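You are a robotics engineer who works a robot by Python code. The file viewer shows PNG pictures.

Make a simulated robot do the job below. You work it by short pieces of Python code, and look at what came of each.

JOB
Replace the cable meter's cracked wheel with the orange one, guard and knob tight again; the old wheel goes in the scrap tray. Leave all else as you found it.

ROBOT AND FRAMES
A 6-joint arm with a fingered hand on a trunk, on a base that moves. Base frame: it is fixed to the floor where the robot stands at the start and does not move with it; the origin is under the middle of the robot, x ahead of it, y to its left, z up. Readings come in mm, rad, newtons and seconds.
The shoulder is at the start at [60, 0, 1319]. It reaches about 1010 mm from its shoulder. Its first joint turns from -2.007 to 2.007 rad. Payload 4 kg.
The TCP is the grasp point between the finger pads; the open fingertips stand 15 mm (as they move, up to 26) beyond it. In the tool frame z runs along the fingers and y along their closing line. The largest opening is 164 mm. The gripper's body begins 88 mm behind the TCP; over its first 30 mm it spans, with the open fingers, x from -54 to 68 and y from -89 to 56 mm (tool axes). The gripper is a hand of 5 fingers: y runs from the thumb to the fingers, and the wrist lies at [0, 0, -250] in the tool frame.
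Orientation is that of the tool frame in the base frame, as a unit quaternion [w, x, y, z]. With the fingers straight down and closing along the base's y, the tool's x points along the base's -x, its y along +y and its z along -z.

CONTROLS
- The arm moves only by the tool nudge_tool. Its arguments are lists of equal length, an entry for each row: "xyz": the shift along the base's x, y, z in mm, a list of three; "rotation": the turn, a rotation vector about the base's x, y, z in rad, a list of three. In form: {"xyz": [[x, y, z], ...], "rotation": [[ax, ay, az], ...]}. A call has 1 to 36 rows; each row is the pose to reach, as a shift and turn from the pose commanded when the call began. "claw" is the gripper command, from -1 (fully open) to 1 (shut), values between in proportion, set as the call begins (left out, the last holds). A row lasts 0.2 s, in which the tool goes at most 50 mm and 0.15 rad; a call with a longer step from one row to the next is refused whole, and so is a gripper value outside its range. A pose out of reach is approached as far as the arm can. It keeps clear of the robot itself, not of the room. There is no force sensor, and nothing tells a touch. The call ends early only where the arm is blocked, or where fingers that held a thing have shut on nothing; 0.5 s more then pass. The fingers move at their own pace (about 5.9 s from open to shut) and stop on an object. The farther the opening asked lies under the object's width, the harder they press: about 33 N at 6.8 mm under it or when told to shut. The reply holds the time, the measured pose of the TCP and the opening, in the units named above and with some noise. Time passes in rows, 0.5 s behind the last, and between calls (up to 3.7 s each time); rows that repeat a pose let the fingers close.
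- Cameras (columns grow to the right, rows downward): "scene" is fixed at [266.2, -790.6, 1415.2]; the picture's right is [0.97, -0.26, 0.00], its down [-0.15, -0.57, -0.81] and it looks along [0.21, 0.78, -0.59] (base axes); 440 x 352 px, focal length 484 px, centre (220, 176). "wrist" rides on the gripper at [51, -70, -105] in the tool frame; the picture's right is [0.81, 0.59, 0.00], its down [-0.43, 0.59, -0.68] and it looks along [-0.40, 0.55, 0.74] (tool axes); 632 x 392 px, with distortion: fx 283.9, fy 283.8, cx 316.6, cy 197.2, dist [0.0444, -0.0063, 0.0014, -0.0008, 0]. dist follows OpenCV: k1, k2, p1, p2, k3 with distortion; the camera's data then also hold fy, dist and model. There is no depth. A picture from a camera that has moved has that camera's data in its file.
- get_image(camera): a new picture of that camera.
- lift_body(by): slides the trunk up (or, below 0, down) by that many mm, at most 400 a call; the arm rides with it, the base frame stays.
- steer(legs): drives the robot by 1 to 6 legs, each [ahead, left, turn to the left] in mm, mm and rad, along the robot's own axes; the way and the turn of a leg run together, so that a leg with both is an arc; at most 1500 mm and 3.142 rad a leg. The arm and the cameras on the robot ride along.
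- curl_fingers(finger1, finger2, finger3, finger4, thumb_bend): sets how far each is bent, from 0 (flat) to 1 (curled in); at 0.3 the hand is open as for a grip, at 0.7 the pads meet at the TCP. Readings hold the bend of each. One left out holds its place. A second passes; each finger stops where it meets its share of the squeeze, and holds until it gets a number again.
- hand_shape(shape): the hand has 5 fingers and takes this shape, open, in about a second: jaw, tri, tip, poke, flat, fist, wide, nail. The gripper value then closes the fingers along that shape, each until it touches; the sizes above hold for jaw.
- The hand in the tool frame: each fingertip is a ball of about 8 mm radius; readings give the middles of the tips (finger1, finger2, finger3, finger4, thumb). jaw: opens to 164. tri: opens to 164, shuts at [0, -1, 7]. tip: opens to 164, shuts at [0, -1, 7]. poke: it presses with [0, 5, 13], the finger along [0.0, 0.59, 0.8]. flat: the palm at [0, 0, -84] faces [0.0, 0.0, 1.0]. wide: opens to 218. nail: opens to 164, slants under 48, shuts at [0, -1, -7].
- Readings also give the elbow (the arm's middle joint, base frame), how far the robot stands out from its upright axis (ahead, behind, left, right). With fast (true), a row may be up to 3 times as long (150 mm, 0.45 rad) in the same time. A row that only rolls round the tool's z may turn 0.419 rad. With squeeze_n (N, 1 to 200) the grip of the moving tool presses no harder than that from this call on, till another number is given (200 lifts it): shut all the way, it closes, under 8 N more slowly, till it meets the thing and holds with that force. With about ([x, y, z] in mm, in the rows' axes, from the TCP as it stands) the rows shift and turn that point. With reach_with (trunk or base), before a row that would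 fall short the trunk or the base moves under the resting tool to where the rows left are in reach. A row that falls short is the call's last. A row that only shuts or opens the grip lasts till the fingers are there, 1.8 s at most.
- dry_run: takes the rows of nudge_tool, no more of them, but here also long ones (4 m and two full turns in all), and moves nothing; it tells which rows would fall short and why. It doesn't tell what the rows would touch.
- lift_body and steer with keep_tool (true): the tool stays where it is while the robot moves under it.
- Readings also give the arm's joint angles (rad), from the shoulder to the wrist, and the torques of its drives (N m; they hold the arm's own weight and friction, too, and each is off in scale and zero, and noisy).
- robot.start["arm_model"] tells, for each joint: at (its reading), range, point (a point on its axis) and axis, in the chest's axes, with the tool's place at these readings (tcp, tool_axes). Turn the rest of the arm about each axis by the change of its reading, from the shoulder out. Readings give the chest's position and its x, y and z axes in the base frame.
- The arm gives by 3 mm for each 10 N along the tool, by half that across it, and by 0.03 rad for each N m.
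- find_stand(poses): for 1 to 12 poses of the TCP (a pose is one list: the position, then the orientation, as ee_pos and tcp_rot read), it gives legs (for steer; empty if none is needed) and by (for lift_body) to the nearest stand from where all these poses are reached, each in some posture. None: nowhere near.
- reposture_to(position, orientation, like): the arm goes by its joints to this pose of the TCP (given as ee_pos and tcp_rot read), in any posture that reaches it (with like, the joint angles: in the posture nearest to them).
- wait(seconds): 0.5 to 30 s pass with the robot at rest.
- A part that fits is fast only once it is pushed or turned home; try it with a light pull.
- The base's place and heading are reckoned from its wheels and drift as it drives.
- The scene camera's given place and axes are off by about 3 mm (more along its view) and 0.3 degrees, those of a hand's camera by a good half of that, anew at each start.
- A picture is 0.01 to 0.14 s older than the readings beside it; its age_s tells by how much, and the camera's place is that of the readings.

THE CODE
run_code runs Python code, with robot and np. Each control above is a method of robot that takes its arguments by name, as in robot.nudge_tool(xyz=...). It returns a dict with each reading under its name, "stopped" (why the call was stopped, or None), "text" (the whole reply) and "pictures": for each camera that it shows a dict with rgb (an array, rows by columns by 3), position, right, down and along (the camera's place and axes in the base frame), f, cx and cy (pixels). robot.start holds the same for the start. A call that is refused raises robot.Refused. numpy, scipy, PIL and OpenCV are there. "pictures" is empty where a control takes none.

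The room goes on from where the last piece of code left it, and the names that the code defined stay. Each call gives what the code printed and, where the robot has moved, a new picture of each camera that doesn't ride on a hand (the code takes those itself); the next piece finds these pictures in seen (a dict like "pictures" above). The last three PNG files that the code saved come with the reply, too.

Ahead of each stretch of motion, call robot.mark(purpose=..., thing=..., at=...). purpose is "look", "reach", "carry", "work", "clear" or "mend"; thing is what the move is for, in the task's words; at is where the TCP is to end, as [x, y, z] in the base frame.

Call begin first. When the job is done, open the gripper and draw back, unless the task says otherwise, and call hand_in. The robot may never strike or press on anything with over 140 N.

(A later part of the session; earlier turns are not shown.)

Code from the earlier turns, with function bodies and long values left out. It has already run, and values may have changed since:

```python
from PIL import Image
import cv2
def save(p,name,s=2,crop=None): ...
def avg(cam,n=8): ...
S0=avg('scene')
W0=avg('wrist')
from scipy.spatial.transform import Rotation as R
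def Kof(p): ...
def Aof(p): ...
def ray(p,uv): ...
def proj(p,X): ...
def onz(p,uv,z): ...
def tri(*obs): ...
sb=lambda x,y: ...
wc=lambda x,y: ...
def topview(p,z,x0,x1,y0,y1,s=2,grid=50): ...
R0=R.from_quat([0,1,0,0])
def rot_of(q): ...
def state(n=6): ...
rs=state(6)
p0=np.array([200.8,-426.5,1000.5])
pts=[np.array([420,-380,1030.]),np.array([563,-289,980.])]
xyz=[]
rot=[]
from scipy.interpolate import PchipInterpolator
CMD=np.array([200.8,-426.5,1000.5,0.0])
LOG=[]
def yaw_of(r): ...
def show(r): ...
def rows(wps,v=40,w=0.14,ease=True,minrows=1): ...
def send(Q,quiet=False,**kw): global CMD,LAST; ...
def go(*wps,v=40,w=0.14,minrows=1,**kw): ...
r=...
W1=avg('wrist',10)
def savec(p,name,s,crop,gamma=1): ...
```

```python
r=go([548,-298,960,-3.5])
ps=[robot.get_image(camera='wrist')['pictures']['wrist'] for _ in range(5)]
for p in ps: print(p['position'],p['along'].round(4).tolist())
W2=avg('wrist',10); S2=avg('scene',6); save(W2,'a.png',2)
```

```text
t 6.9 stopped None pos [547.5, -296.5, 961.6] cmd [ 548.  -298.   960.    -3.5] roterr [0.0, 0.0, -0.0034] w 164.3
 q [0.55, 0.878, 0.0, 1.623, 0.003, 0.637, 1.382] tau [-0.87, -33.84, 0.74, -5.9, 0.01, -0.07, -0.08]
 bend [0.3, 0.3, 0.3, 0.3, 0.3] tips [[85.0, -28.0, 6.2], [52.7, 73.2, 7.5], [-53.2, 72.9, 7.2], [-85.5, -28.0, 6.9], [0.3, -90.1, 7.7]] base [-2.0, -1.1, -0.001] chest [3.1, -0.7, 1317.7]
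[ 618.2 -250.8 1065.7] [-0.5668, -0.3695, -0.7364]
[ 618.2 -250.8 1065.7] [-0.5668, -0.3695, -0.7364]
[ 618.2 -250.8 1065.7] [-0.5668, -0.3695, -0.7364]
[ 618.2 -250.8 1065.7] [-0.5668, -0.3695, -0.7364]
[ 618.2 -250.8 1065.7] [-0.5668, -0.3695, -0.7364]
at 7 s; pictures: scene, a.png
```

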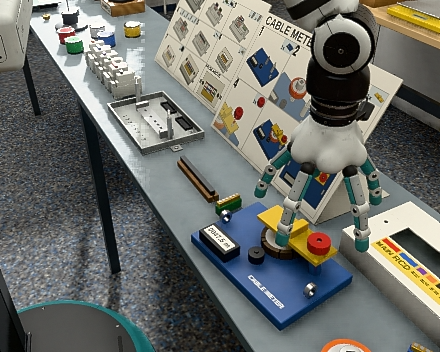

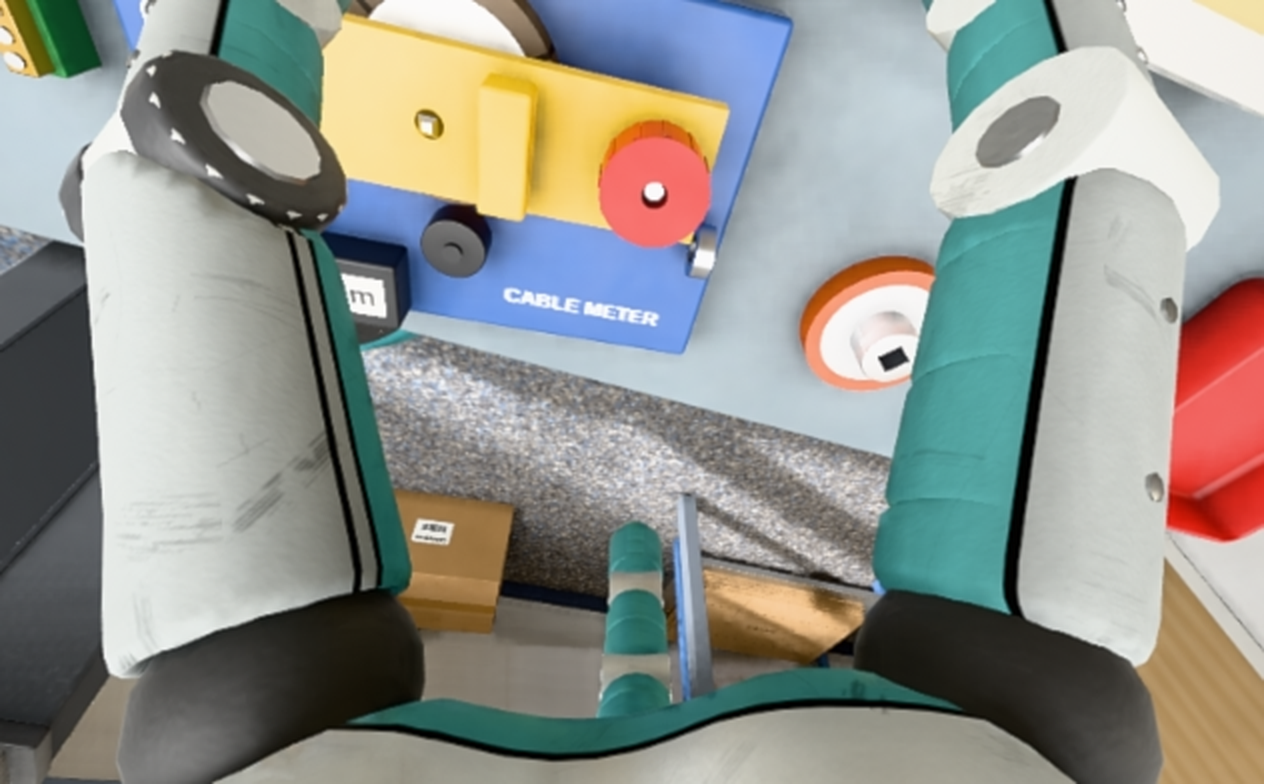

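```python
savec(W2,'a.png',6,(160,0,410,185),1.5); savec(W2,'b.png',14,(395,122,475,200),3)
```

```text
at 7 s; pictures: a.png, b.png
```

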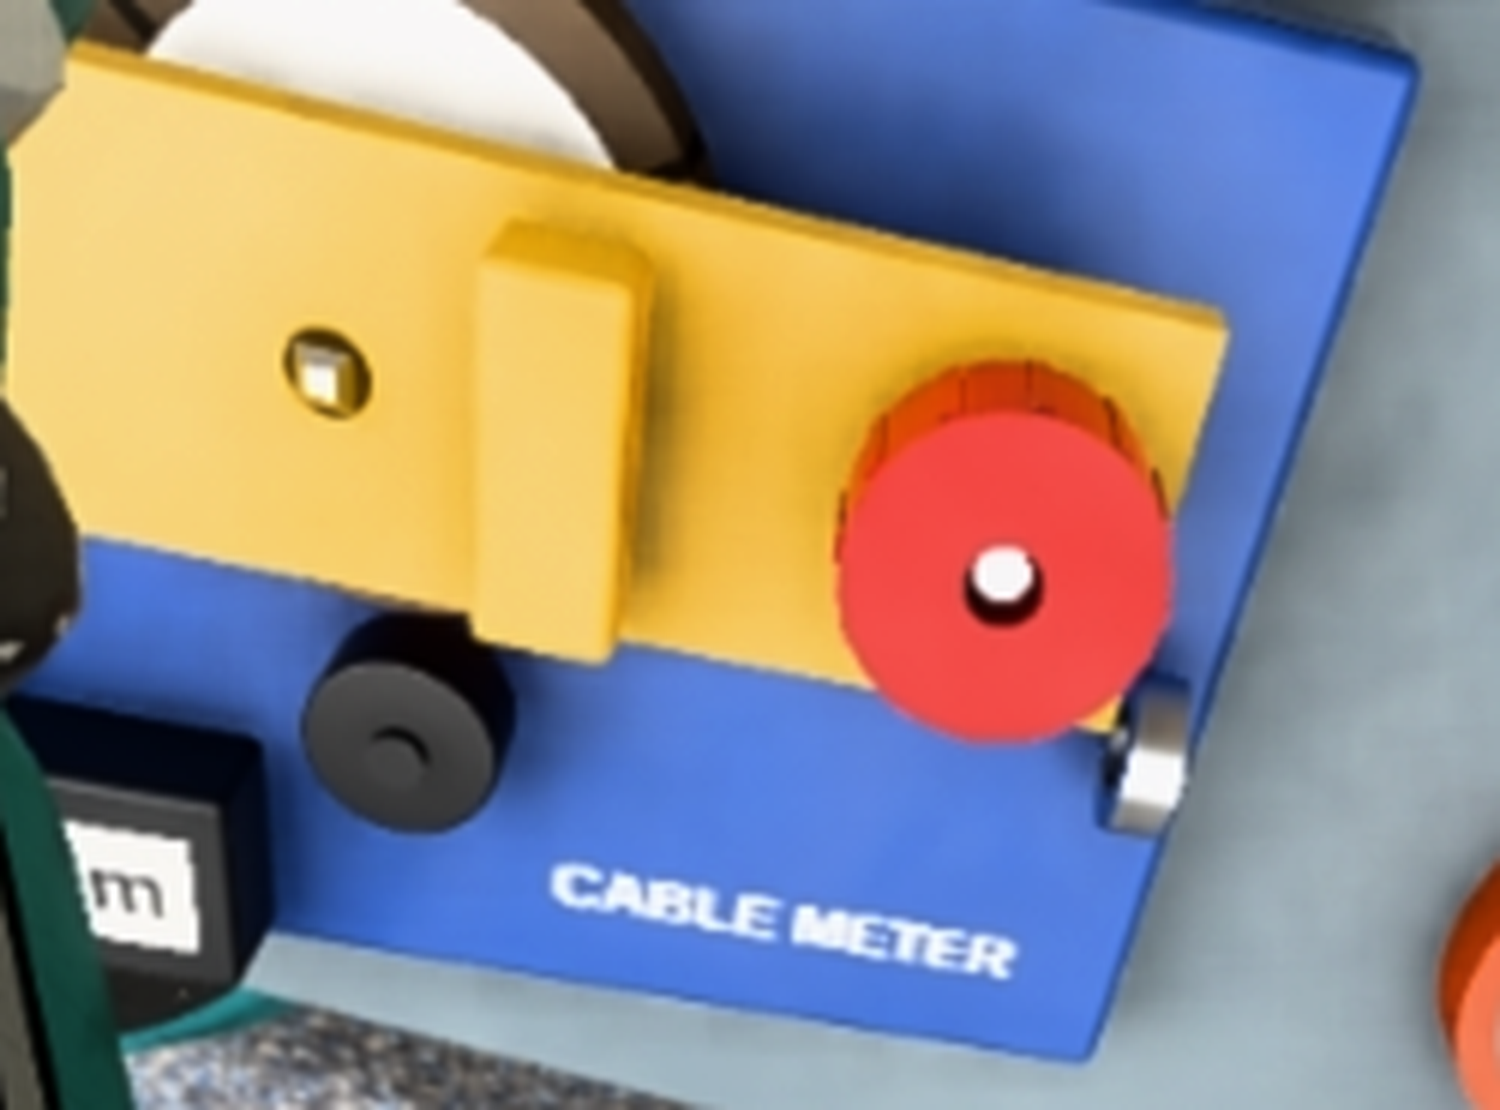

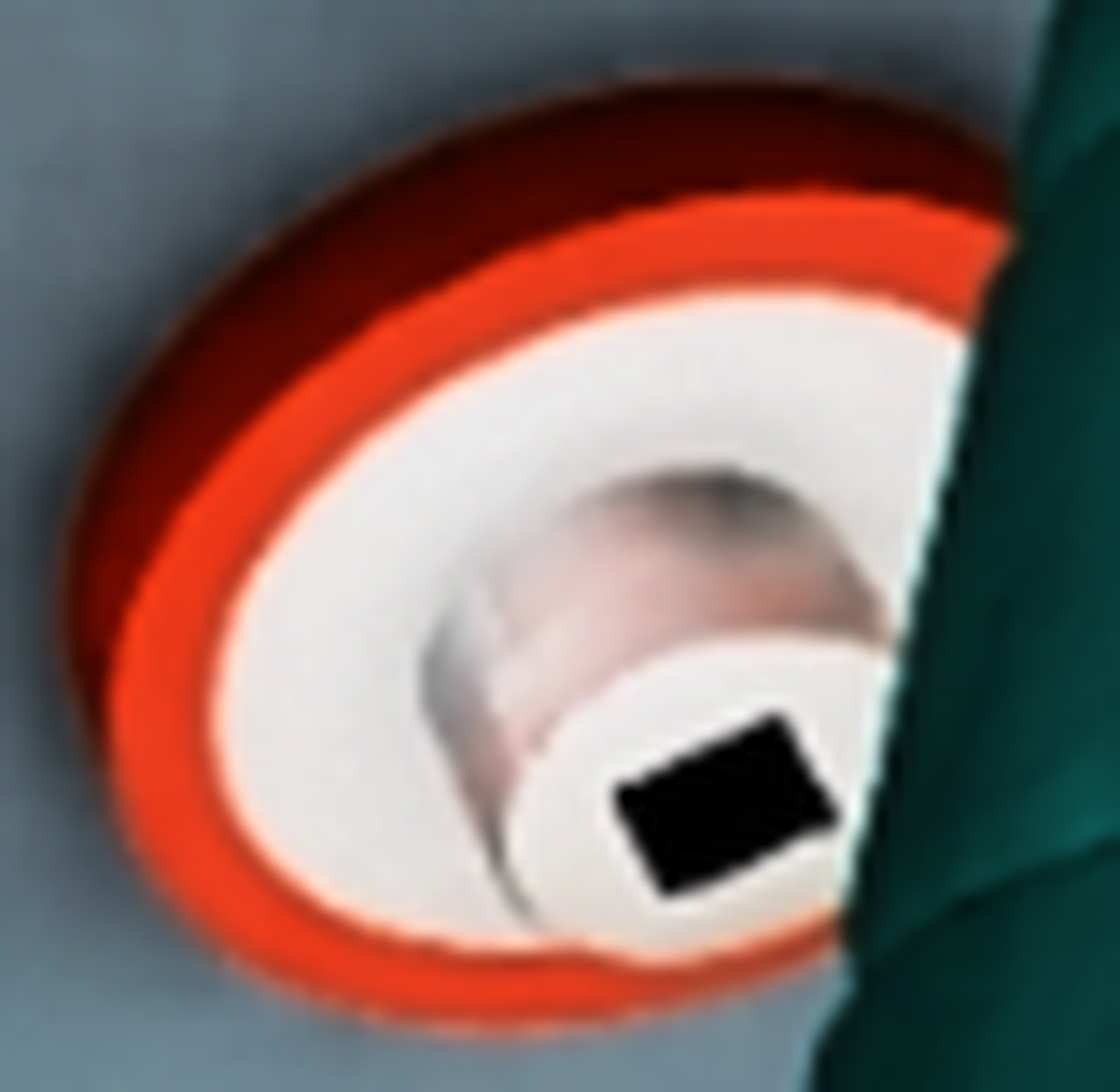

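```python
from scipy.optimize import least_squares
c36,s36=np.cos(np.pi/5),np.sin(np.pi/5); az=0.7353; ah=np.sqrt(1-az*az)
ACT=np.array([[c36,s36,0],[-s36*az,c36*az,-ah],[-s36*ah,c36*ah,az]]); PCT=np.array([51,-70.2,-105.])
def toolpose(p):
    Rt=R.from_matrix(Aof(p).T@ACT); return np.array(p['position'])-Rt.apply(PCT),Rt
def tp(p,yaw=None):
    t,Rt=toolpose(p); y=CMD[3] if yaw is None else yaw
    return t,(Rt*(R.from_rotvec([0,0,y])*R0).inv()).as_rotvec().round(4).tolist()
print(tp(W0,0),tp(W1,-1.95),tp(W2,-3.5))
def corr(p,x):
    A=R.from_matrix(Aof(p).T); q=dict(p); q['position']=np.array(p['position'])+A.apply(x[:3])
    M=(A*R.from_rotvec(x[3:6])).as_matrix().T; q['right'],q['down'],q['along']=M; return q
V={'S0':S0,'W0':W0,'W1':W1,'W2':W2}
w2=lambda x,y:np.array([160+x/6,y/6]); w2b=lambda x,y:np.array([395+x/14,122+y/14])
w1a=lambda x,y:np.array([318+x/14,118+y/14]); w1c=lambda x,y:np.array([345+x/8,y/8]); w1b=lambda x,y:np.array([240+x/7,170+y/7])
OBS={'bNL':{'S0':sb(78,312),'W0':wc(924,470)},'bNLb':{'S0':sb(80,360),'W0':wc(921,421)},'bFL':{'S0':sb(548,82),'W0':wc(668,706)},
'hole':{'S0':sb(738,234),'W0':wc(340,698),'W2':w2(327,372)},'gNL':{'S0':sb(540,178),'W0':wc(532,697)},
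'roller':{'S0':sb(535,436),'W0':wc(448,491),'W2':w2(401,746)},'disp2':{'S0':sb(420,395),'W0':wc(562,500),'W2':w2(222,803)},
'disp':{'S0':sb(314,455),'W0':wc(612,437),'W2':w2(238,985)},
'bNR':{'S0':sb(708,937),'W1':w1c(80,612),'W2':w2(1092,1064)},'bFR':{'S0':sb(1210,600),'W2':w2(1420,72)},
'gFR':{'S0':sb(1102,420),'W2':w2(1229,330)},'gNR':{'S0':sb(950,522),'W1':w1c(918,700),'W2':w2(1115,735)},
'knob':{'S0':sb(975,350),'W2':w2(1004,586)},
'rib1':{'S0':sb(736,266),'W2':w2(470,638)},'rib2':{'S0':sb(780,301),'W2':w2(610,667)},'rib3':{'S0':sb(901,232),'W2':w2(634,288)},'rib4':{'S0':sb(860,198),'W2':w2(480,256)},
'sq1':{'W1':w1a(462,665),'W2':w2b(668,900)},'sq2':{'W1':w1a(564,598),'W2':w2b(611,790)},'sq3':{'W1':w1a(640,685),'W2':w2b(778,709)},'sq4':{'W1':w1a(531,750),'W2':w2b(842,822)}}
def bundle(verbose=True):
    global XS,XW,PT
    names=list(OBS); X0=[tri(*[(V[k],u) for k,u in OBS[n].items()])[0] for n in names]
    def res(x):
        C={k:corr(p,x[:6] if k[0]=='S' else x[6:12]) for k,p in V.items()}; P=x[12:].reshape(-1,3); o=[]
        for n,X in zip(names,P):
            for k,u in OBS[n].items(): o+=list((proj(C[k],X)[0]-u)/0.4)
        o+=list(x[:6]/[3,3,5,.005,.005,.005])+list(x[6:12]/[1.7,1.7,2.5,.003,.003,.003]); return np.array(o)
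    s=least_squares(res,np.r_[np.zeros(12),np.ravel(X0)],x_scale='jac',loss='soft_l1')
    XS,XW=s.x[:6],s.x[6:12]; PT=dict(zip(names,s.x[12:].reshape(-1,3))); sd=np.sqrt(np.diag(np.linalg.inv(s.jac.T@s.jac)))
    print('rms',np.sqrt(np.mean(s.fun[:-12]**2))*.4,XS.round(4).tolist(),XW.round(4).tolist(),sd[6:12].round(4).tolist())
    if verbose:
        for i,n in enumerate(names): print(n,PT[n],sd[12+3*i:15+3*i],[(k,(proj(cc(V[k]),PT[n])[0]-u).round(1).tolist()) for k,u in OBS[n].items()])
def cc(p): return corr(p,XW if 'dist' in p else XS)
bundle()
```

```text
(array([ 200.17, -426.37, 1000.54]), [0.0024, 0.0006, -0.0005]) (array([ 418.22, -379.37, 1030.7 ]), [0.0055, -0.0, 0.0025]) (array([ 545.65, -298.09,  960.56]), [0.0009, -0.0014, -0.0064])
rms 0.1514693012306593 [-0.4031, 1.1907, 2.9438, -0.003, -0.0016, -0.0005] [-1.8751, 0.6594, -0.1518, -0.0006, 0.0007, -0.0005] [0.8513, 1.4348, 1.6696, 0.0023, 0.0024, 0.0022]
bNL [ 379.96 -159.48  819.27] [1.47 2.49 2.94] [('S0', [0.0, 0.0]), ('W0', [0.0, 0.0])]
bNLb [ 379.74 -160.53  803.16] [1.51 2.61 3.09] [('S0', [0.0, 0.1]), ('W0', [0.1, 0.1])]
bFL [ 525.34 -102.2   820.06] [1.81 2.58 3.02] [('S0', [-0.1, -0.2]), ('W0', [-0.1, -0.2])]
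hole [ 529.14 -227.83  869.87] [0.65 0.49 2.24] [('S0', [0.1, 0.2]), ('W0', [-0.1, 0.0]), ('W2', [-0.1, 0.0])]
gNL [ 490.68 -193.1   867.39] [1.35 1.63 2.59] [('S0', [0.0, 0.1]), ('W0', [0.1, 0.1])]
roller [ 471.8  -250.68  839.38] [0.6  0.43 2.23] [('S0', [0.2, 0.1]), ('W0', [0.3, 0.1]), ('W2', [0.1, 0.0])]
disp2 [ 449.03 -231.92  840.68] [0.66 0.47 2.24] [('S0', [0.2, 0.1]), ('W0', [-0.3, -0.2]), ('W2', [-0.3, 0.1])]
disp [ 418.68 -244.58  841.45] [0.62 0.45 2.21] [('S0', [-0.2, -0.1]), ('W0', [0.2, 0.1]), ('W2', [0.3, -0.1])]
bNR [ 467.16 -380.49  819.31] [0.47 0.43 2.27] [('S0', [-0.2, 0.1]), ('W1', [0.0, 0.5]), ('W2', [-0.3, -0.1])]
bFR [ 612.79 -322.19  819.19] [0.42 0.58 2.4 ] [('S0', [-0.4, -0.0]), ('W2', [0.1, -0.0])]
gFR [ 585.87 -306.67  869.31] [0.47 0.55 2.24] [('S0', [0.0, 0.0]), ('W2', [-0.0, 0.0])]
gNR [ 541.23 -325.27  868.14] [0.42 0.41 2.17] [('S0', [0.3, -0.3]), ('W1', [-0.3, 0.1]), ('W2', [-0.2, -0.1])]
knob [ 556.64 -297.01  889.2 ] [0.54 0.53 2.18] [('S0', [-0.0, -0.0]), ('W2', [0.0, -0.0])]
rib1 [ 517.43 -252.01  884.31] [0.7  0.51 2.24] [('S0', [-0.2, -0.1]), ('W2', [0.1, -0.0])]
rib2 [ 522.96 -266.39  884.57] [0.63 0.5  2.2 ] [('S0', [0.0, 0.0]), ('W2', [-0.0, 0.0])]
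rib3 [ 559.45 -251.54  884.26] [0.61 0.55 2.28] [('S0', [0.2, 0.1]), ('W2', [-0.1, 0.0])]
rib4 [ 554.14 -238.17  885.04] [0.64 0.55 2.28] [('S0', [-0.1, -0.1]), ('W2', [0.0, -0.0])]
sq1 [ 525.94 -467.64  836.79] [0.41 0.64 2.35] [('W1', [0.0, -0.2]), ('W2', [0.1, 0.1])]
sq2 [ 530.15 -457.44  834.96] [0.41 0.61 2.35] [('W1', [0.0, -0.2]), ('W2', [0.2, 0.1])]
sq3 [ 541.95 -461.11  835.43] [0.43 0.63 2.35] [('W1', [0.0, -0.3]), ('W2', [0.2, 0.1])]
sq4 [ 537.8  -472.49  836.36] [0.41 0.65 2.35] [('W1', [0.0, -0.0]), ('W2', [0.0, 0.0])]
at 7 s; pictures: none, as the robot has not moved
```

```python
claw=lambda w:float(1-2*w/164.3)
robot.mark(purpose='reach',thing='knob',at=[557,-297,895])
r=go([557.6,-297,928,-4.65],claw=claw(58),w=0.09)
W3=avg('wrist',8); S3=avg('scene',6); print(tp(W3)); save(W3,'a.png',2); save(S3,'b.png',6,(230,130,400,300))
```

```text
t 10.0 stopped None pos [557.0, -295.8, 929.8] cmd [ 557.6  -297.    928.     -4.65] roterr [-0.0001, 0.0028, -0.0002] w 57.7
 q [0.539, 0.962, 0.0, 1.566, 0.0, 0.614, 2.541] tau [-0.12, -35.1, 0.55, -6.1, -0.19, 0.07, -0.05]
 bend [0.56, 0.56, 0.56, 0.56, 0.56] tips [[35.3, -10.6, 7.7], [21.1, 30.2, 6.3], [-21.5, 29.4, 7.1], [-35.0, -11.6, 6.8], [0.2, -37.1, 5.9]] base [-2.0, -1.1, -0.001] chest [3.1, -0.7, 1317.7]
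(array([ 554.74, -295.14,  928.38]), [-0.0015, 0.0021, -0.0])
at 10 s; pictures: scene, a.png, b.png
```

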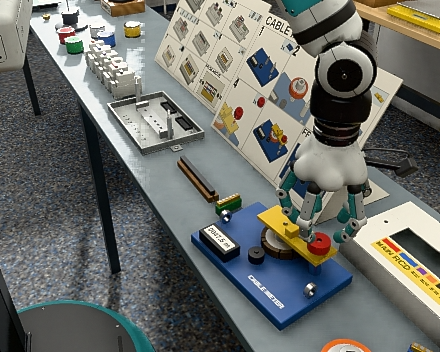

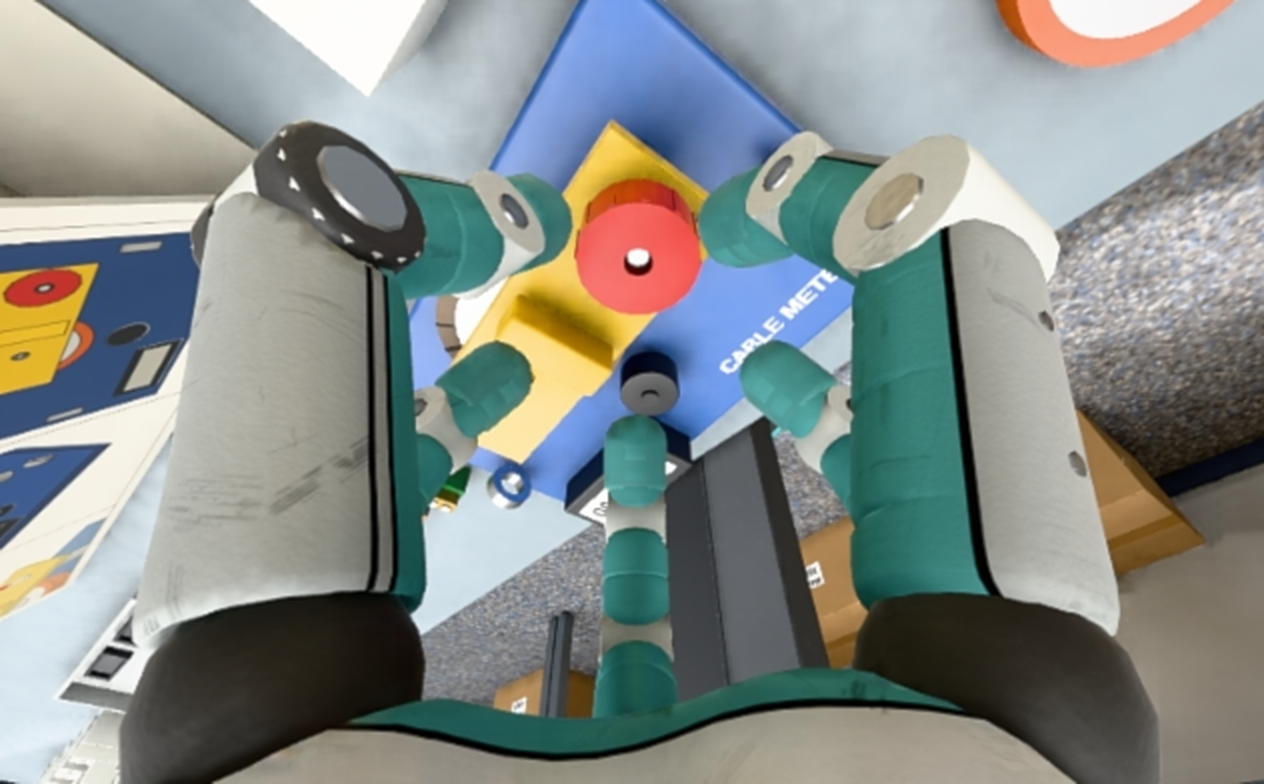

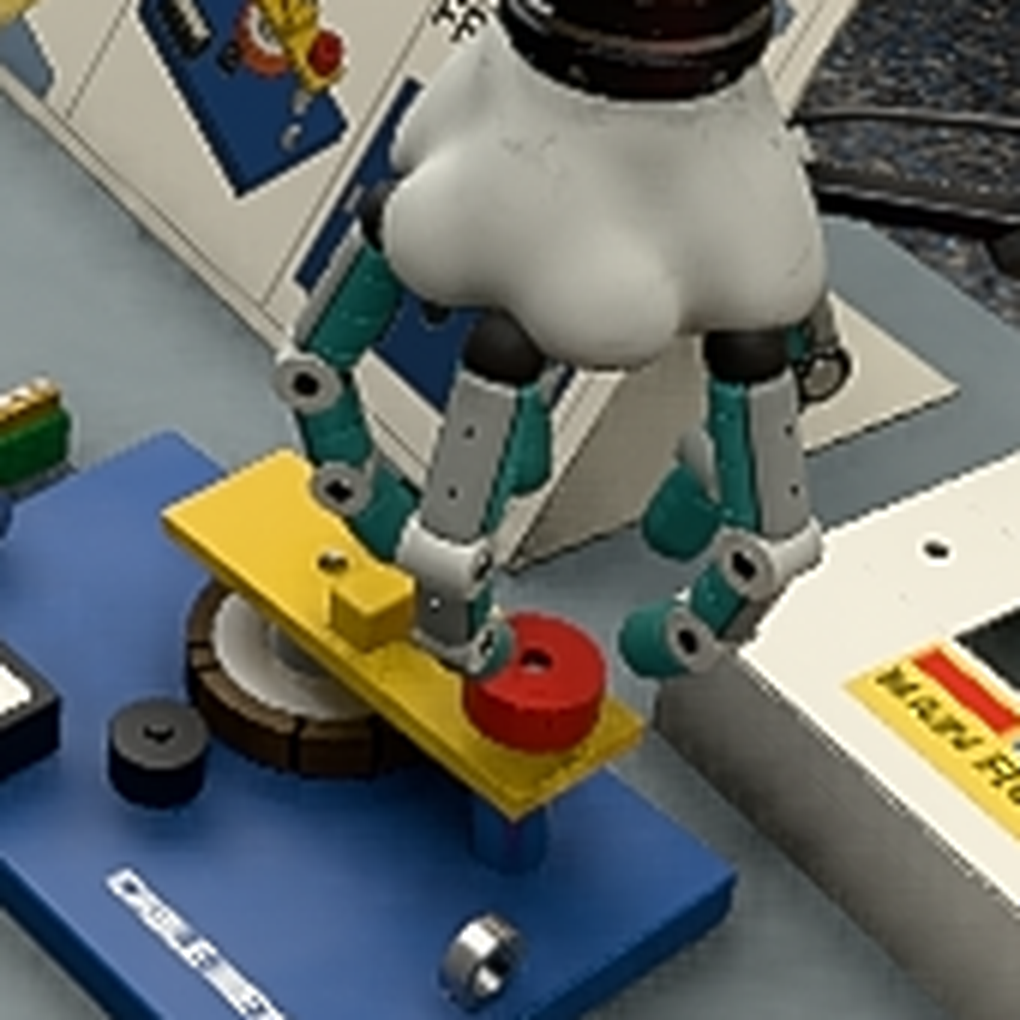

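```python
savec(W3,'a.png',6,(200,50,440,260),1.3)
def finger_pt(p,uv,k,off,pw):
    t,Rt=toolpose(pw); o,v=ray(cc(p),uv); o=Rt.inv().apply(o-t); v=Rt.inv().apply(v)
    a=np.radians([-18,54,126,198,270][k]); e=np.array([np.cos(a),np.sin(a),0]); n=np.array([-np.sin(a),np.cos(a),0])
    if o@n<0:n=-n
    X=o+v*(off-o@n)/(v@n); return np.array([X@e,X[2]])
for off in (8,9,10,11):
    print(off,'f1',finger_pt(W3,(893/2,202/2),0,off,W3),finger_pt(W3,(778/2,173/2),0,off,W3),'th',finger_pt(W3,(352/2,187/2),4,off,W3),finger_pt(W3,(513/2,208/2),4,off,W3))
    s3=lambda x,y:(230+x/6,130+y/6)
    print('   f3',finger_pt(S3,s3(305,383),2,off,W3),finger_pt(S3,s3(338,490),2,off,W3),'f1',finger_pt(S3,s3(742,563),0,off,W3),finger_pt(S3,s3(687,640),0,off,W3))
```

```text
8 f1 [ 62.88 -36.8 ] [51.63 -4.3 ] th [ 67.86 -42.14] [ 48.66 -13.21]
   f3 [ 62.76 -42.09] [ 51.9  -10.46] f1 [ 62.4  -41.91] [ 52.23 -10.42]
9 f1 [ 63.02 -38.35] [52.02 -6.59] th [ 67.93 -43.67] [ 49.21 -15.45]
   f3 [ 62.61 -42.87] [ 51.78 -11.3 ] f1 [ 63.05 -42.91] [ 52.91 -11.48]
10 f1 [ 63.15 -39.9 ] [52.41 -8.87] th [ 68.01 -45.21] [ 49.75 -17.68]
   f3 [ 62.46 -43.65] [ 51.65 -12.13] f1 [ 63.71 -43.9 ] [ 53.59 -12.55]
11 f1 [ 63.28 -41.45] [ 52.79 -11.16] th [ 68.08 -46.75] [ 50.29 -19.92]
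   f3 [ 62.31 -44.43] [ 51.52 -12.97] f1 [ 64.37 -44.9 ] [ 54.27 -13.62]
at 10 s; pictures: a.png
```

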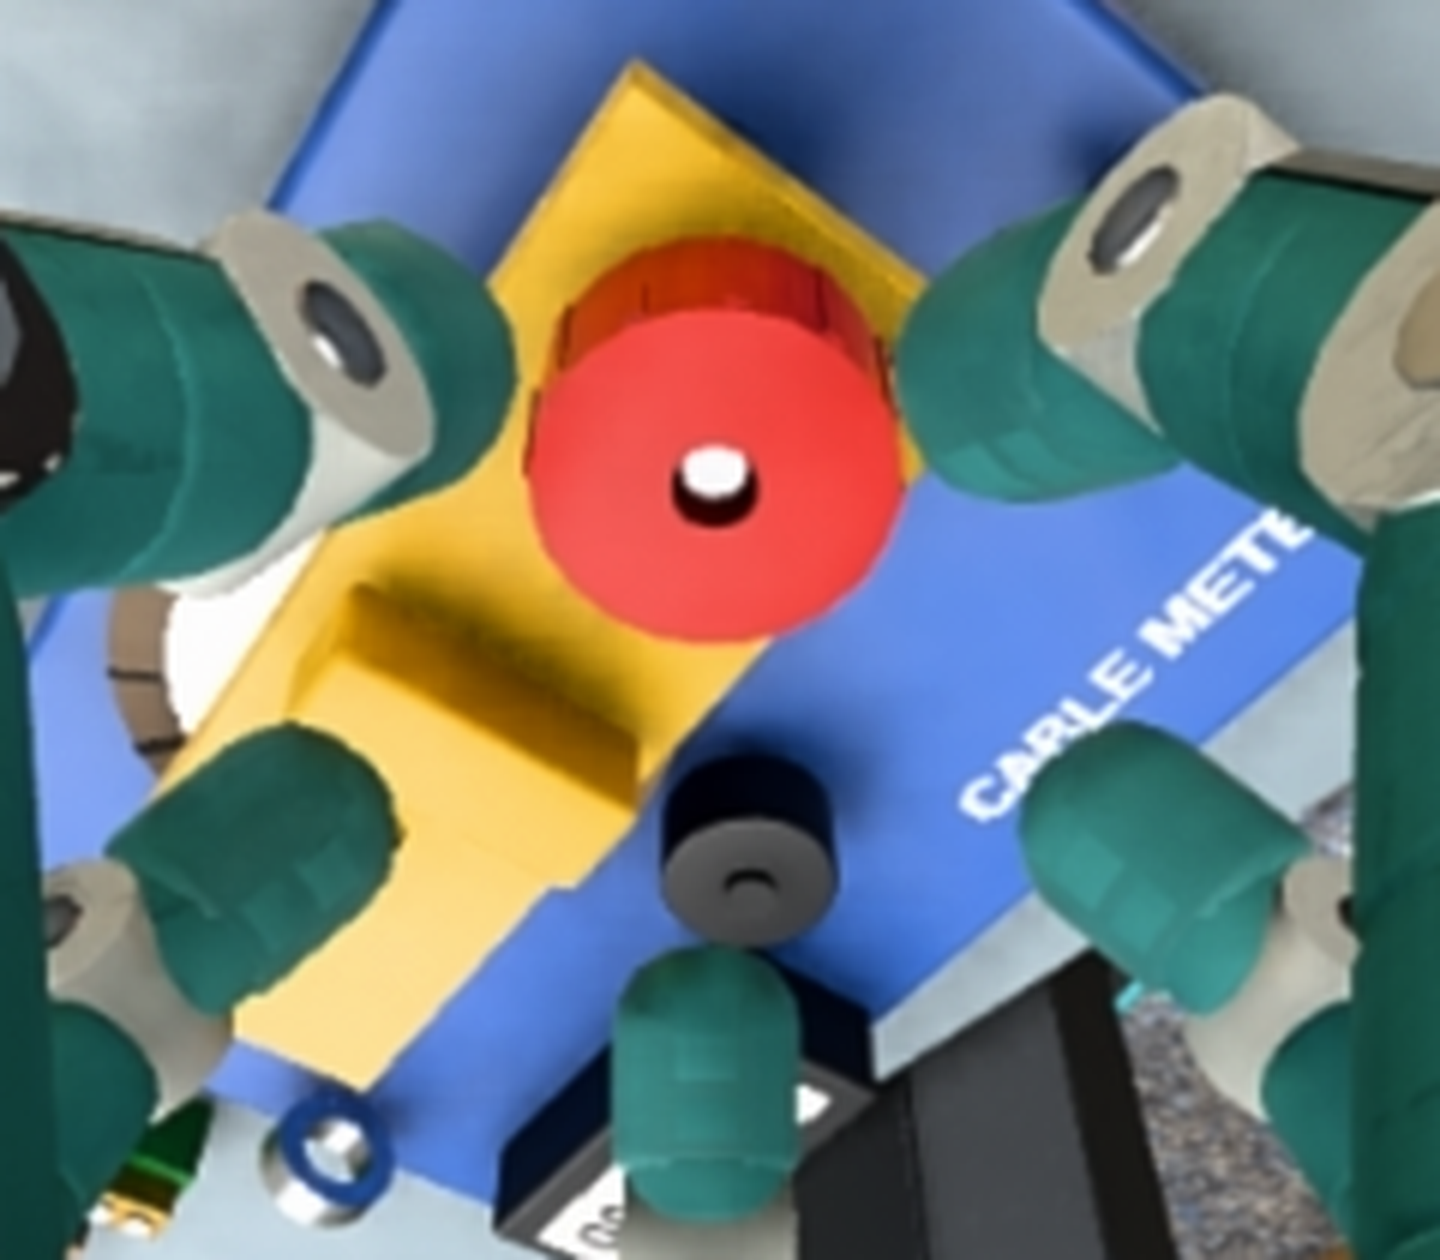

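```python
V['W3']=W3; w3=lambda x,y:np.array([200+x/6,50+y/6])
OBS['knob']['W3']=w3(716,486); OBS['gFR']['W3']=w3(635,72); OBS['roller']['W3']=w3(750,888); OBS['gNL']['W3']=w3(368,1090); OBS['rib2']['W3']=w3(640,812); OBS['rib3']['W3']=w3(335,648)
bundle()
def overlay(p,name,s,crop,curves,gamma=1):
    a=(p['rgb']/255.)**gamma*255
    im=np.array(Image.fromarray(a.astype(np.uint8)).crop(crop).resize(((crop[2]-crop[0])*s,(crop[3]-crop[1])*s),Image.LANCZOS))
    for C in curves:
        uv=(proj(cc(p),C)-crop[:2])*s-.5
        for u in uv: cv2.circle(im,(int(round(u[0])),int(round(u[1]))),1,(0,255,0) ,-1)
    Image.fromarray(im).save(name)
def circ(c,r,n=60):
    a=np.linspace(0,2*np.pi,n,endpoint=False); return np.array(c)+r*np.stack([np.cos(a),np.sin(a),0*a],1)
def sph(p,c,r=8,n=40):
    d=np.array(c)-cc(p)['position']; d/=np.linalg.norm(d); e=np.cross(d,[0,0,1.]); e/=np.linalg.norm(e); f=np.cross(d,e)
    a=np.linspace(0,2*np.pi,n,endpoint=False); return c+r*(np.outer(np.cos(a),e)+np.outer(np.sin(a),f))
t,Rt=toolpose(W3)
overlay(W3,'a.png',6,(200,50,440,260),[sph(W3,t+Rt.apply(f)) for f in LAST['fingertips']]+[circ(PT['knob'],18),circ(PT['knob']-[0,0,20],18),circ(PT['knob'],4)])
overlay(S3,'b.png',8,(250,170,360,280),[sph(S3,t+Rt.apply(f)) for f in LAST['fingertips']]+[circ(PT['knob'],18),circ(PT['knob']-[0,0,20],18)])
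```

```text
rms 0.24846922862694015 [0.1448, 0.939, 2.7075, -0.0037, -0.0006, 0.0031] [1.0248, 0.7236, 0.2061, -0.0002, -0.0072, 0.0003] [0.4778, 1.399, 1.6056, 0.0017, 0.0016, 0.0023]
bNL [ 380.98 -159.74  818.9 ] [1.39 2.44 2.93] [('S0', [0.0, 0.1]), ('W0', [0.0, 0.1])]
bNLb [ 380.65 -161.1   803.05] [1.44 2.59 3.1 ] [('S0', [0.1, 0.2]), ('W0', [0.1, 0.2])]
bFL [ 526.14 -104.    820.47] [1.71 2.46 2.94] [('S0', [-0.1, -0.2]), ('W0', [-0.1, -0.2])]
hole [ 530.03 -228.95  869.87] [0.44 0.38 2.23] [('S0', [0.2, 0.2]), ('W0', [-0.2, -0.1]), ('W2', [-0.2, 0.0])]
gNL [ 490.41 -195.2   868.49] [0.54 0.54 2.23] [('S0', [-0.4, 0.2]), ('W0', [-0.1, 0.2]), ('W3', [-0.0, -0.1])]
roller [ 472.37 -251.32  839.63] [0.44 0.32 2.24] [('S0', [0.1, -0.1]), ('W0', [0.3, 0.2]), ('W2', [-0.1, 0.2]), ('W3', [0.0, -0.8])]
disp2 [ 449.69 -232.49  840.62] [0.53 0.4  2.23] [('S0', [0.1, 0.1]), ('W0', [-0.3, -0.2]), ('W2', [-0.2, 0.1])]
disp [ 419.24 -245.01  841.4 ] [0.55 0.44 2.22] [('S0', [-0.3, -0.2]), ('W0', [0.2, 0.2]), ('W2', [0.4, -0.1])]
bNR [ 467.61 -380.78  819.11] [0.47 0.45 2.36] [('S0', [-0.2, -0.2]), ('W1', [-0.3, 0.7]), ('W2', [-0.2, -0.4])]
bFR [ 613.08 -323.55  818.91] [0.35 0.45 2.42] [('S0', [-0.4, -0.0]), ('W2', [0.1, -0.0])]
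gFR [ 586.49 -308.45  868.17] [0.3  0.34 2.3 ] [('S0', [0.1, 0.6]), ('W2', [0.3, -0.3]), ('W3', [0.1, 0.7])]
gNR [ 541.72 -326.    868.25] [0.45 0.58 2.31] [('S0', [0.2, -0.6]), ('W1', [-0.8, 0.4]), ('W2', [-0.6, -0.2])]
knob [ 557.22 -298.47  888.9 ] [0.27 0.27 2.15] [('S0', [0.0, 0.2]), ('W2', [0.0, 0.0]), ('W3', [-0.1, 0.0])]
rib1 [ 518.21 -253.16  884.21] [0.51 0.37 2.23] [('S0', [-0.2, -0.1]), ('W2', [0.1, -0.0])]
rib2 [ 523.95 -267.45  884.32] [0.42 0.36 2.18] [('S0', [0.2, 0.0]), ('W2', [-0.0, -0.5]), ('W3', [0.4, 0.3])]
rib3 [ 560.35 -252.93  884.21] [0.3  0.37 2.17] [('S0', [0.3, 0.1]), ('W2', [-0.1, -0.0]), ('W3', [0.1, 0.0])]
rib4 [ 555.   -239.53  884.85] [0.41 0.39 2.27] [('S0', [-0.0, -0.0]), ('W2', [0.0, -0.0])]
sq1 [ 525.84 -467.61  836.93] [0.41 0.64 2.38] [('W1', [0.0, -0.2]), ('W2', [0.1, 0.1])]
sq2 [ 530.08 -457.46  835.12] [0.41 0.61 2.38] [('W1', [0.0, -0.3]), ('W2', [0.2, 0.1])]
sq3 [ 541.81 -461.17  835.57] [0.42 0.63 2.38] [('W1', [0.0, -0.3]), ('W2', [0.2, 0.1])]
sq4 [ 537.62 -472.49  836.47] [0.4  0.65 2.38] [('W1', [0.0, -0.1]), ('W2', [0.0, 0.0])]
at 10 s; pictures: a.png, b.png
```

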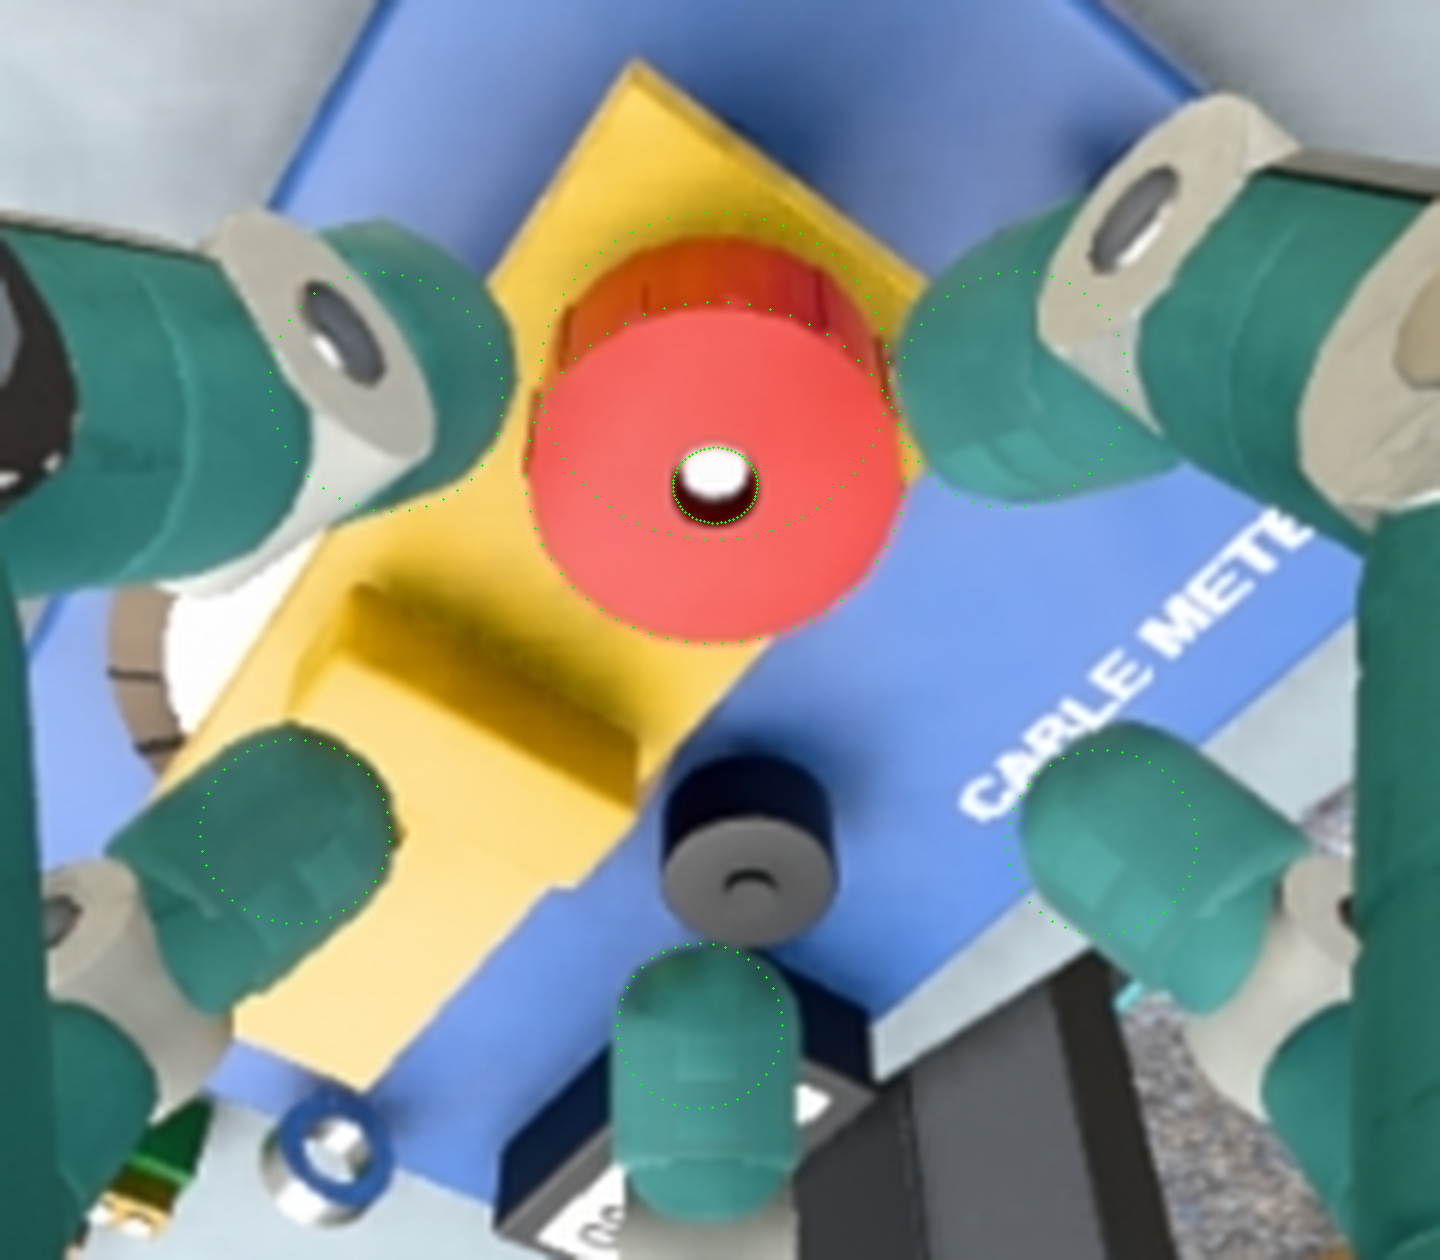

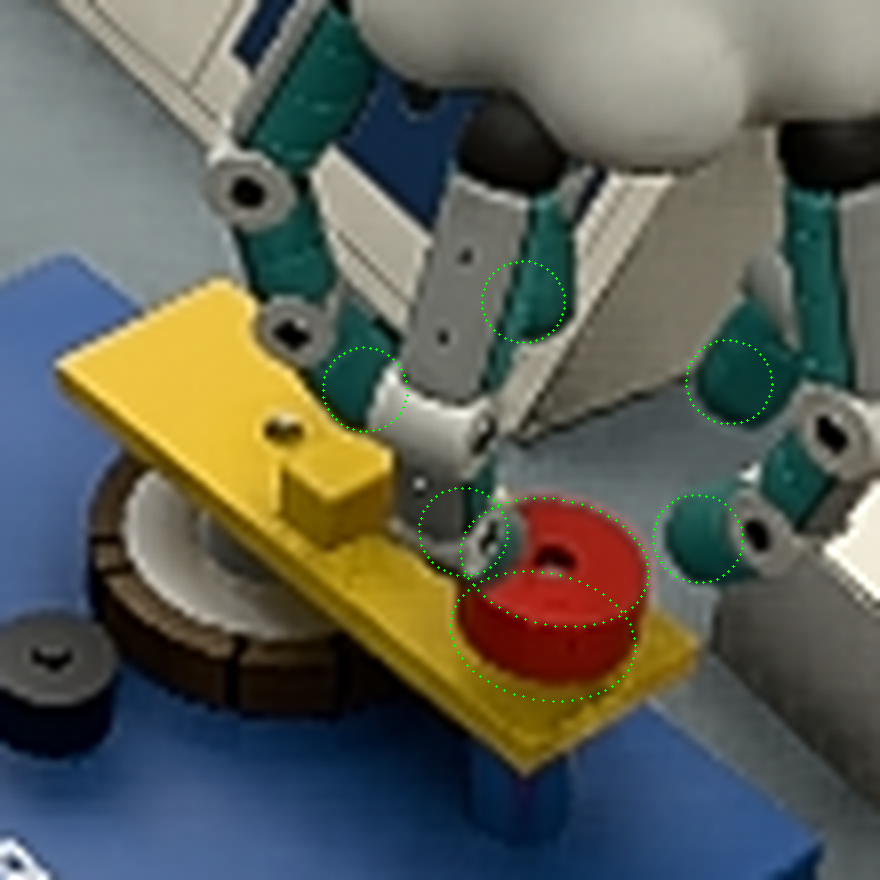

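```python
def meanpose(p,r):
    # camera data from the mean of the two independent readings
    t,Rt=toolpose(p); t=(t+np.array(r['ee_pos']))/2; Rt=R.concatenate([Rt,rot_of(r['tcp_rot'])]).mean()
    return setpose(p,t,Rt)
def setpose(p,t,Rt):
    q=dict(p); q['position']=t+Rt.apply(PCT); q['right'],q['down'],q['along']=Rt.apply(ACT); return q
V['W0']=meanpose(W0,robot.start); V['W1']=meanpose(W1,LOG[0][1]); V['W2']=meanpose(W2,LOG[1][1]); V['W3']=meanpose(W3,LOG[2][1])
def shiftpose(p,x):
    t,Rt=toolpose(p); return setpose(p,t+x[:3],R.from_rotvec(x[3:])*Rt)
def bundle(verbose=True):
    global XS,XW,PT,VF
    names=list(OBS); X0=[tri(*[(V[k],u) for k,u in OBS[n].items()])[0] for n in names]; wk=[k for k in V if k[0]=='W']; m=12+6*len(wk)
    idx={k:[i for i,n in enumerate(names) if k in OBS[n]] for k in V}; U={k:np.array([OBS[names[i]][k] for i in idx[k]]) for k in V}
    def cams(x): return {k:(p if k[0]=='S' else shiftpose(p,x[12+6*wk.index(k):18+6*wk.index(k)])) for k,p in V.items()}
    def res(x):
        C={k:corr(p,x[:6] if k[0]=='S' else x[6:12]) for k,p in cams(x).items()}; P=x[m:].reshape(-1,3); o=[]
        for k in V:
            if idx[k]: o+=list(((proj(C[k],P[idx[k]])-U[k])/0.35).ravel())
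        o+=list(x[:6]/[3,3,5,.005,.005,.005])+list(x[6:12]/[1.5,1.5,2,.003,.003,.003])+list(x[12:m]/np.tile([.6,.6,.6,.0015,.0015,.0015],len(wk))); return np.array(o)
    s=least_squares(res,np.r_[np.zeros(m),np.ravel(X0)],x_scale='jac',loss='soft_l1',f_scale=2)
    XS,XW=s.x[:6],s.x[6:12]; PT=dict(zip(names,s.x[m:].reshape(-1,3))); sd=np.sqrt(np.diag(np.linalg.inv(s.jac.T@s.jac))); VF=cams(s.x)
    print('rms',np.sqrt(np.mean(s.fun[:-m]**2))*.35,XS.round(4).tolist(),XW.round(4).tolist(),sd[6:12].round(4).tolist())
    for k in wk: print(k,toolpose(VF[k])[0])
    if verbose:
        for i,n in enumerate(names): print(n,PT[n],sd[m+3*i:m+3+3*i])
bundle()
```

```text
rms 0.1763656992227834 [0.2271, 1.2844, 0.3485, -0.0029, -0.0017, 0.0017] [-0.4637, 1.0872, 1.0476, 0.0001, -0.0026, -0.0006] [0.7323, 1.2651, 1.4393, 0.0022, 0.0021, 0.0023]
W0 [ 200.57 -426.38 1000.77]
W1 [ 418.27 -379.4  1030.22]
W2 [ 547.33 -297.05  961.56]
W3 [ 555.27 -295.35  928.69]
bNL [ 379.96 -160.49  819.81] [1.35 2.2  2.7 ]
bNLb [ 379.67 -161.73  803.9 ] [1.38 2.28 2.82]
bFL [ 525.92 -102.62  819.76] [1.6  2.35 2.82]
hole [ 529.91 -227.85  869.31] [0.68 0.65 2.11]
gNL [ 490.15 -194.52  868.12] [0.73 0.78 2.11]
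roller [ 472.18 -250.7   839.3 ] [0.65 0.55 2.13]
disp2 [ 449.48 -231.9   840.23] [0.7  0.61 2.13]
disp [ 419.04 -244.57  841.12] [0.7  0.6  2.11]
bNR [ 467.58 -381.11  818.49] [0.53 0.52 2.2 ]
bFR [ 613.88 -322.71  817.99] [0.72 0.64 2.28]
gFR [ 586.89 -307.49  867.73] [0.64 0.54 2.11]
gNR [ 541.9  -326.03  867.17] [0.57 0.51 2.03]
knob [ 557.42 -297.53  888.49] [0.6  0.53 2.  ]
rib1 [ 518.11 -252.19  883.72] [0.69 0.6  2.07]
rib2 [ 523.9  -266.55  883.86] [0.63 0.56 2.02]
rib3 [ 560.33 -251.75  883.55] [0.64 0.63 2.03]
rib4 [ 555.   -238.3   884.32] [0.68 0.66 2.11]
sq1 [ 526.52 -468.66  835.72] [0.64 0.88 2.29]
sq2 [ 530.74 -458.46  833.86] [0.63 0.84 2.28]
sq3 [ 542.58 -462.21  834.26] [0.66 0.86 2.28]
sq4 [ 538.4  -473.59  835.19] [0.66 0.91 2.29]
at 10 s; pictures: none, as the robot has not moved
```

```python
OFF=np.array([-1.5,1.1,0.9,0])
def tipfit(r,idx=range(5)):
    T=np.array(r['fingertips'])[list(idx)]
    s=least_squares(lambda x:np.hypot(T[:,0]-x[0],T[:,1]-x[1])-x[2],[0,0,25]); 
    return s.x, (R.from_rotvec([0,0,CMD[3]])*R0).apply([s.x[0],s.x[1],0]), s.fun
r=go([558.9,-298.6,888.6,-4.65],v=12,claw=claw(52))
W4=avg('wrist',4); S4=avg('scene',4); print(tp(W4))
r=send([CMD],claw=1.0)
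print(tipfit(r))
W5=avg('wrist',6); S5=avg('scene',6); print(tp(W5)); save(W4,'a.png',4,(200,80,440,300)); save(W5,'b.png',4,(200,80,440,300)); save(S5,'c.png',5,(180,150,400,340))
```

```text
t 11.2 stopped None pos [559.6, -297.6, 890.2] cmd [ 558.9  -298.6   888.6    -4.65] roterr [-0.0001, 0.0028, 0.0013] w 53.0
 q [0.539, 1.056, 0.0, 1.51, 0.0, 0.578, 2.538] tau [-0.37, -37.23, 0.47, -5.42, -0.1, -0.11, -0.01]
 bend [0.58, 0.57, 0.57, 0.58, 0.57] tips [[31.8, -10.2, 6.4], [20.2, 27.2, 4.9], [-19.4, 27.1, 6.6], [-31.8, -9.5, 5.7], [-0.3, -32.9, 6.8]] base [-2.0, -1.1, -0.001] chest [3.2, -0.8, 1317.7]
(array([ 558.72, -297.63,  888.74]), [0.0007, 0.0028, 0.0031])
t 13.1 stopped None pos [559.4, -297.6, 888.0] cmd [ 558.9  -298.6   888.6    -4.65] roterr [-0.0015, 0.0014, 0.0013] w 29.6
 q [0.539, 1.056, 0.0, 1.51, 0.002, 0.574, 2.536] tau [0.5, -38.09, 0.29, -5.39, -0.32, 0.37, -0.06]
 bend [0.64, 0.63, 0.63, 0.64, 0.63] tips [[21.1, -7.2, 5.8], [13.0, 17.8, 5.2], [-13.1, 18.3, 5.3], [-21.3, -7.2, 6.1], [0.0, -19.6, 6.2]] base [-2.0, -1.1, -0.001] chest [2.0, -0.1, 1318.7]
(array([-0.19,  1.  , 21.8 ]), array([-1.01,  0.13,  0.  ]), array([ 1.01, -0.45, -0.22,  0.85, -1.2 ]))
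(array([ 556.03, -297.14,  887.63]), [-0.0003, -0.0008, 0.0046])
at 13 s; pictures: scene, a.png, b.png, c.png
```

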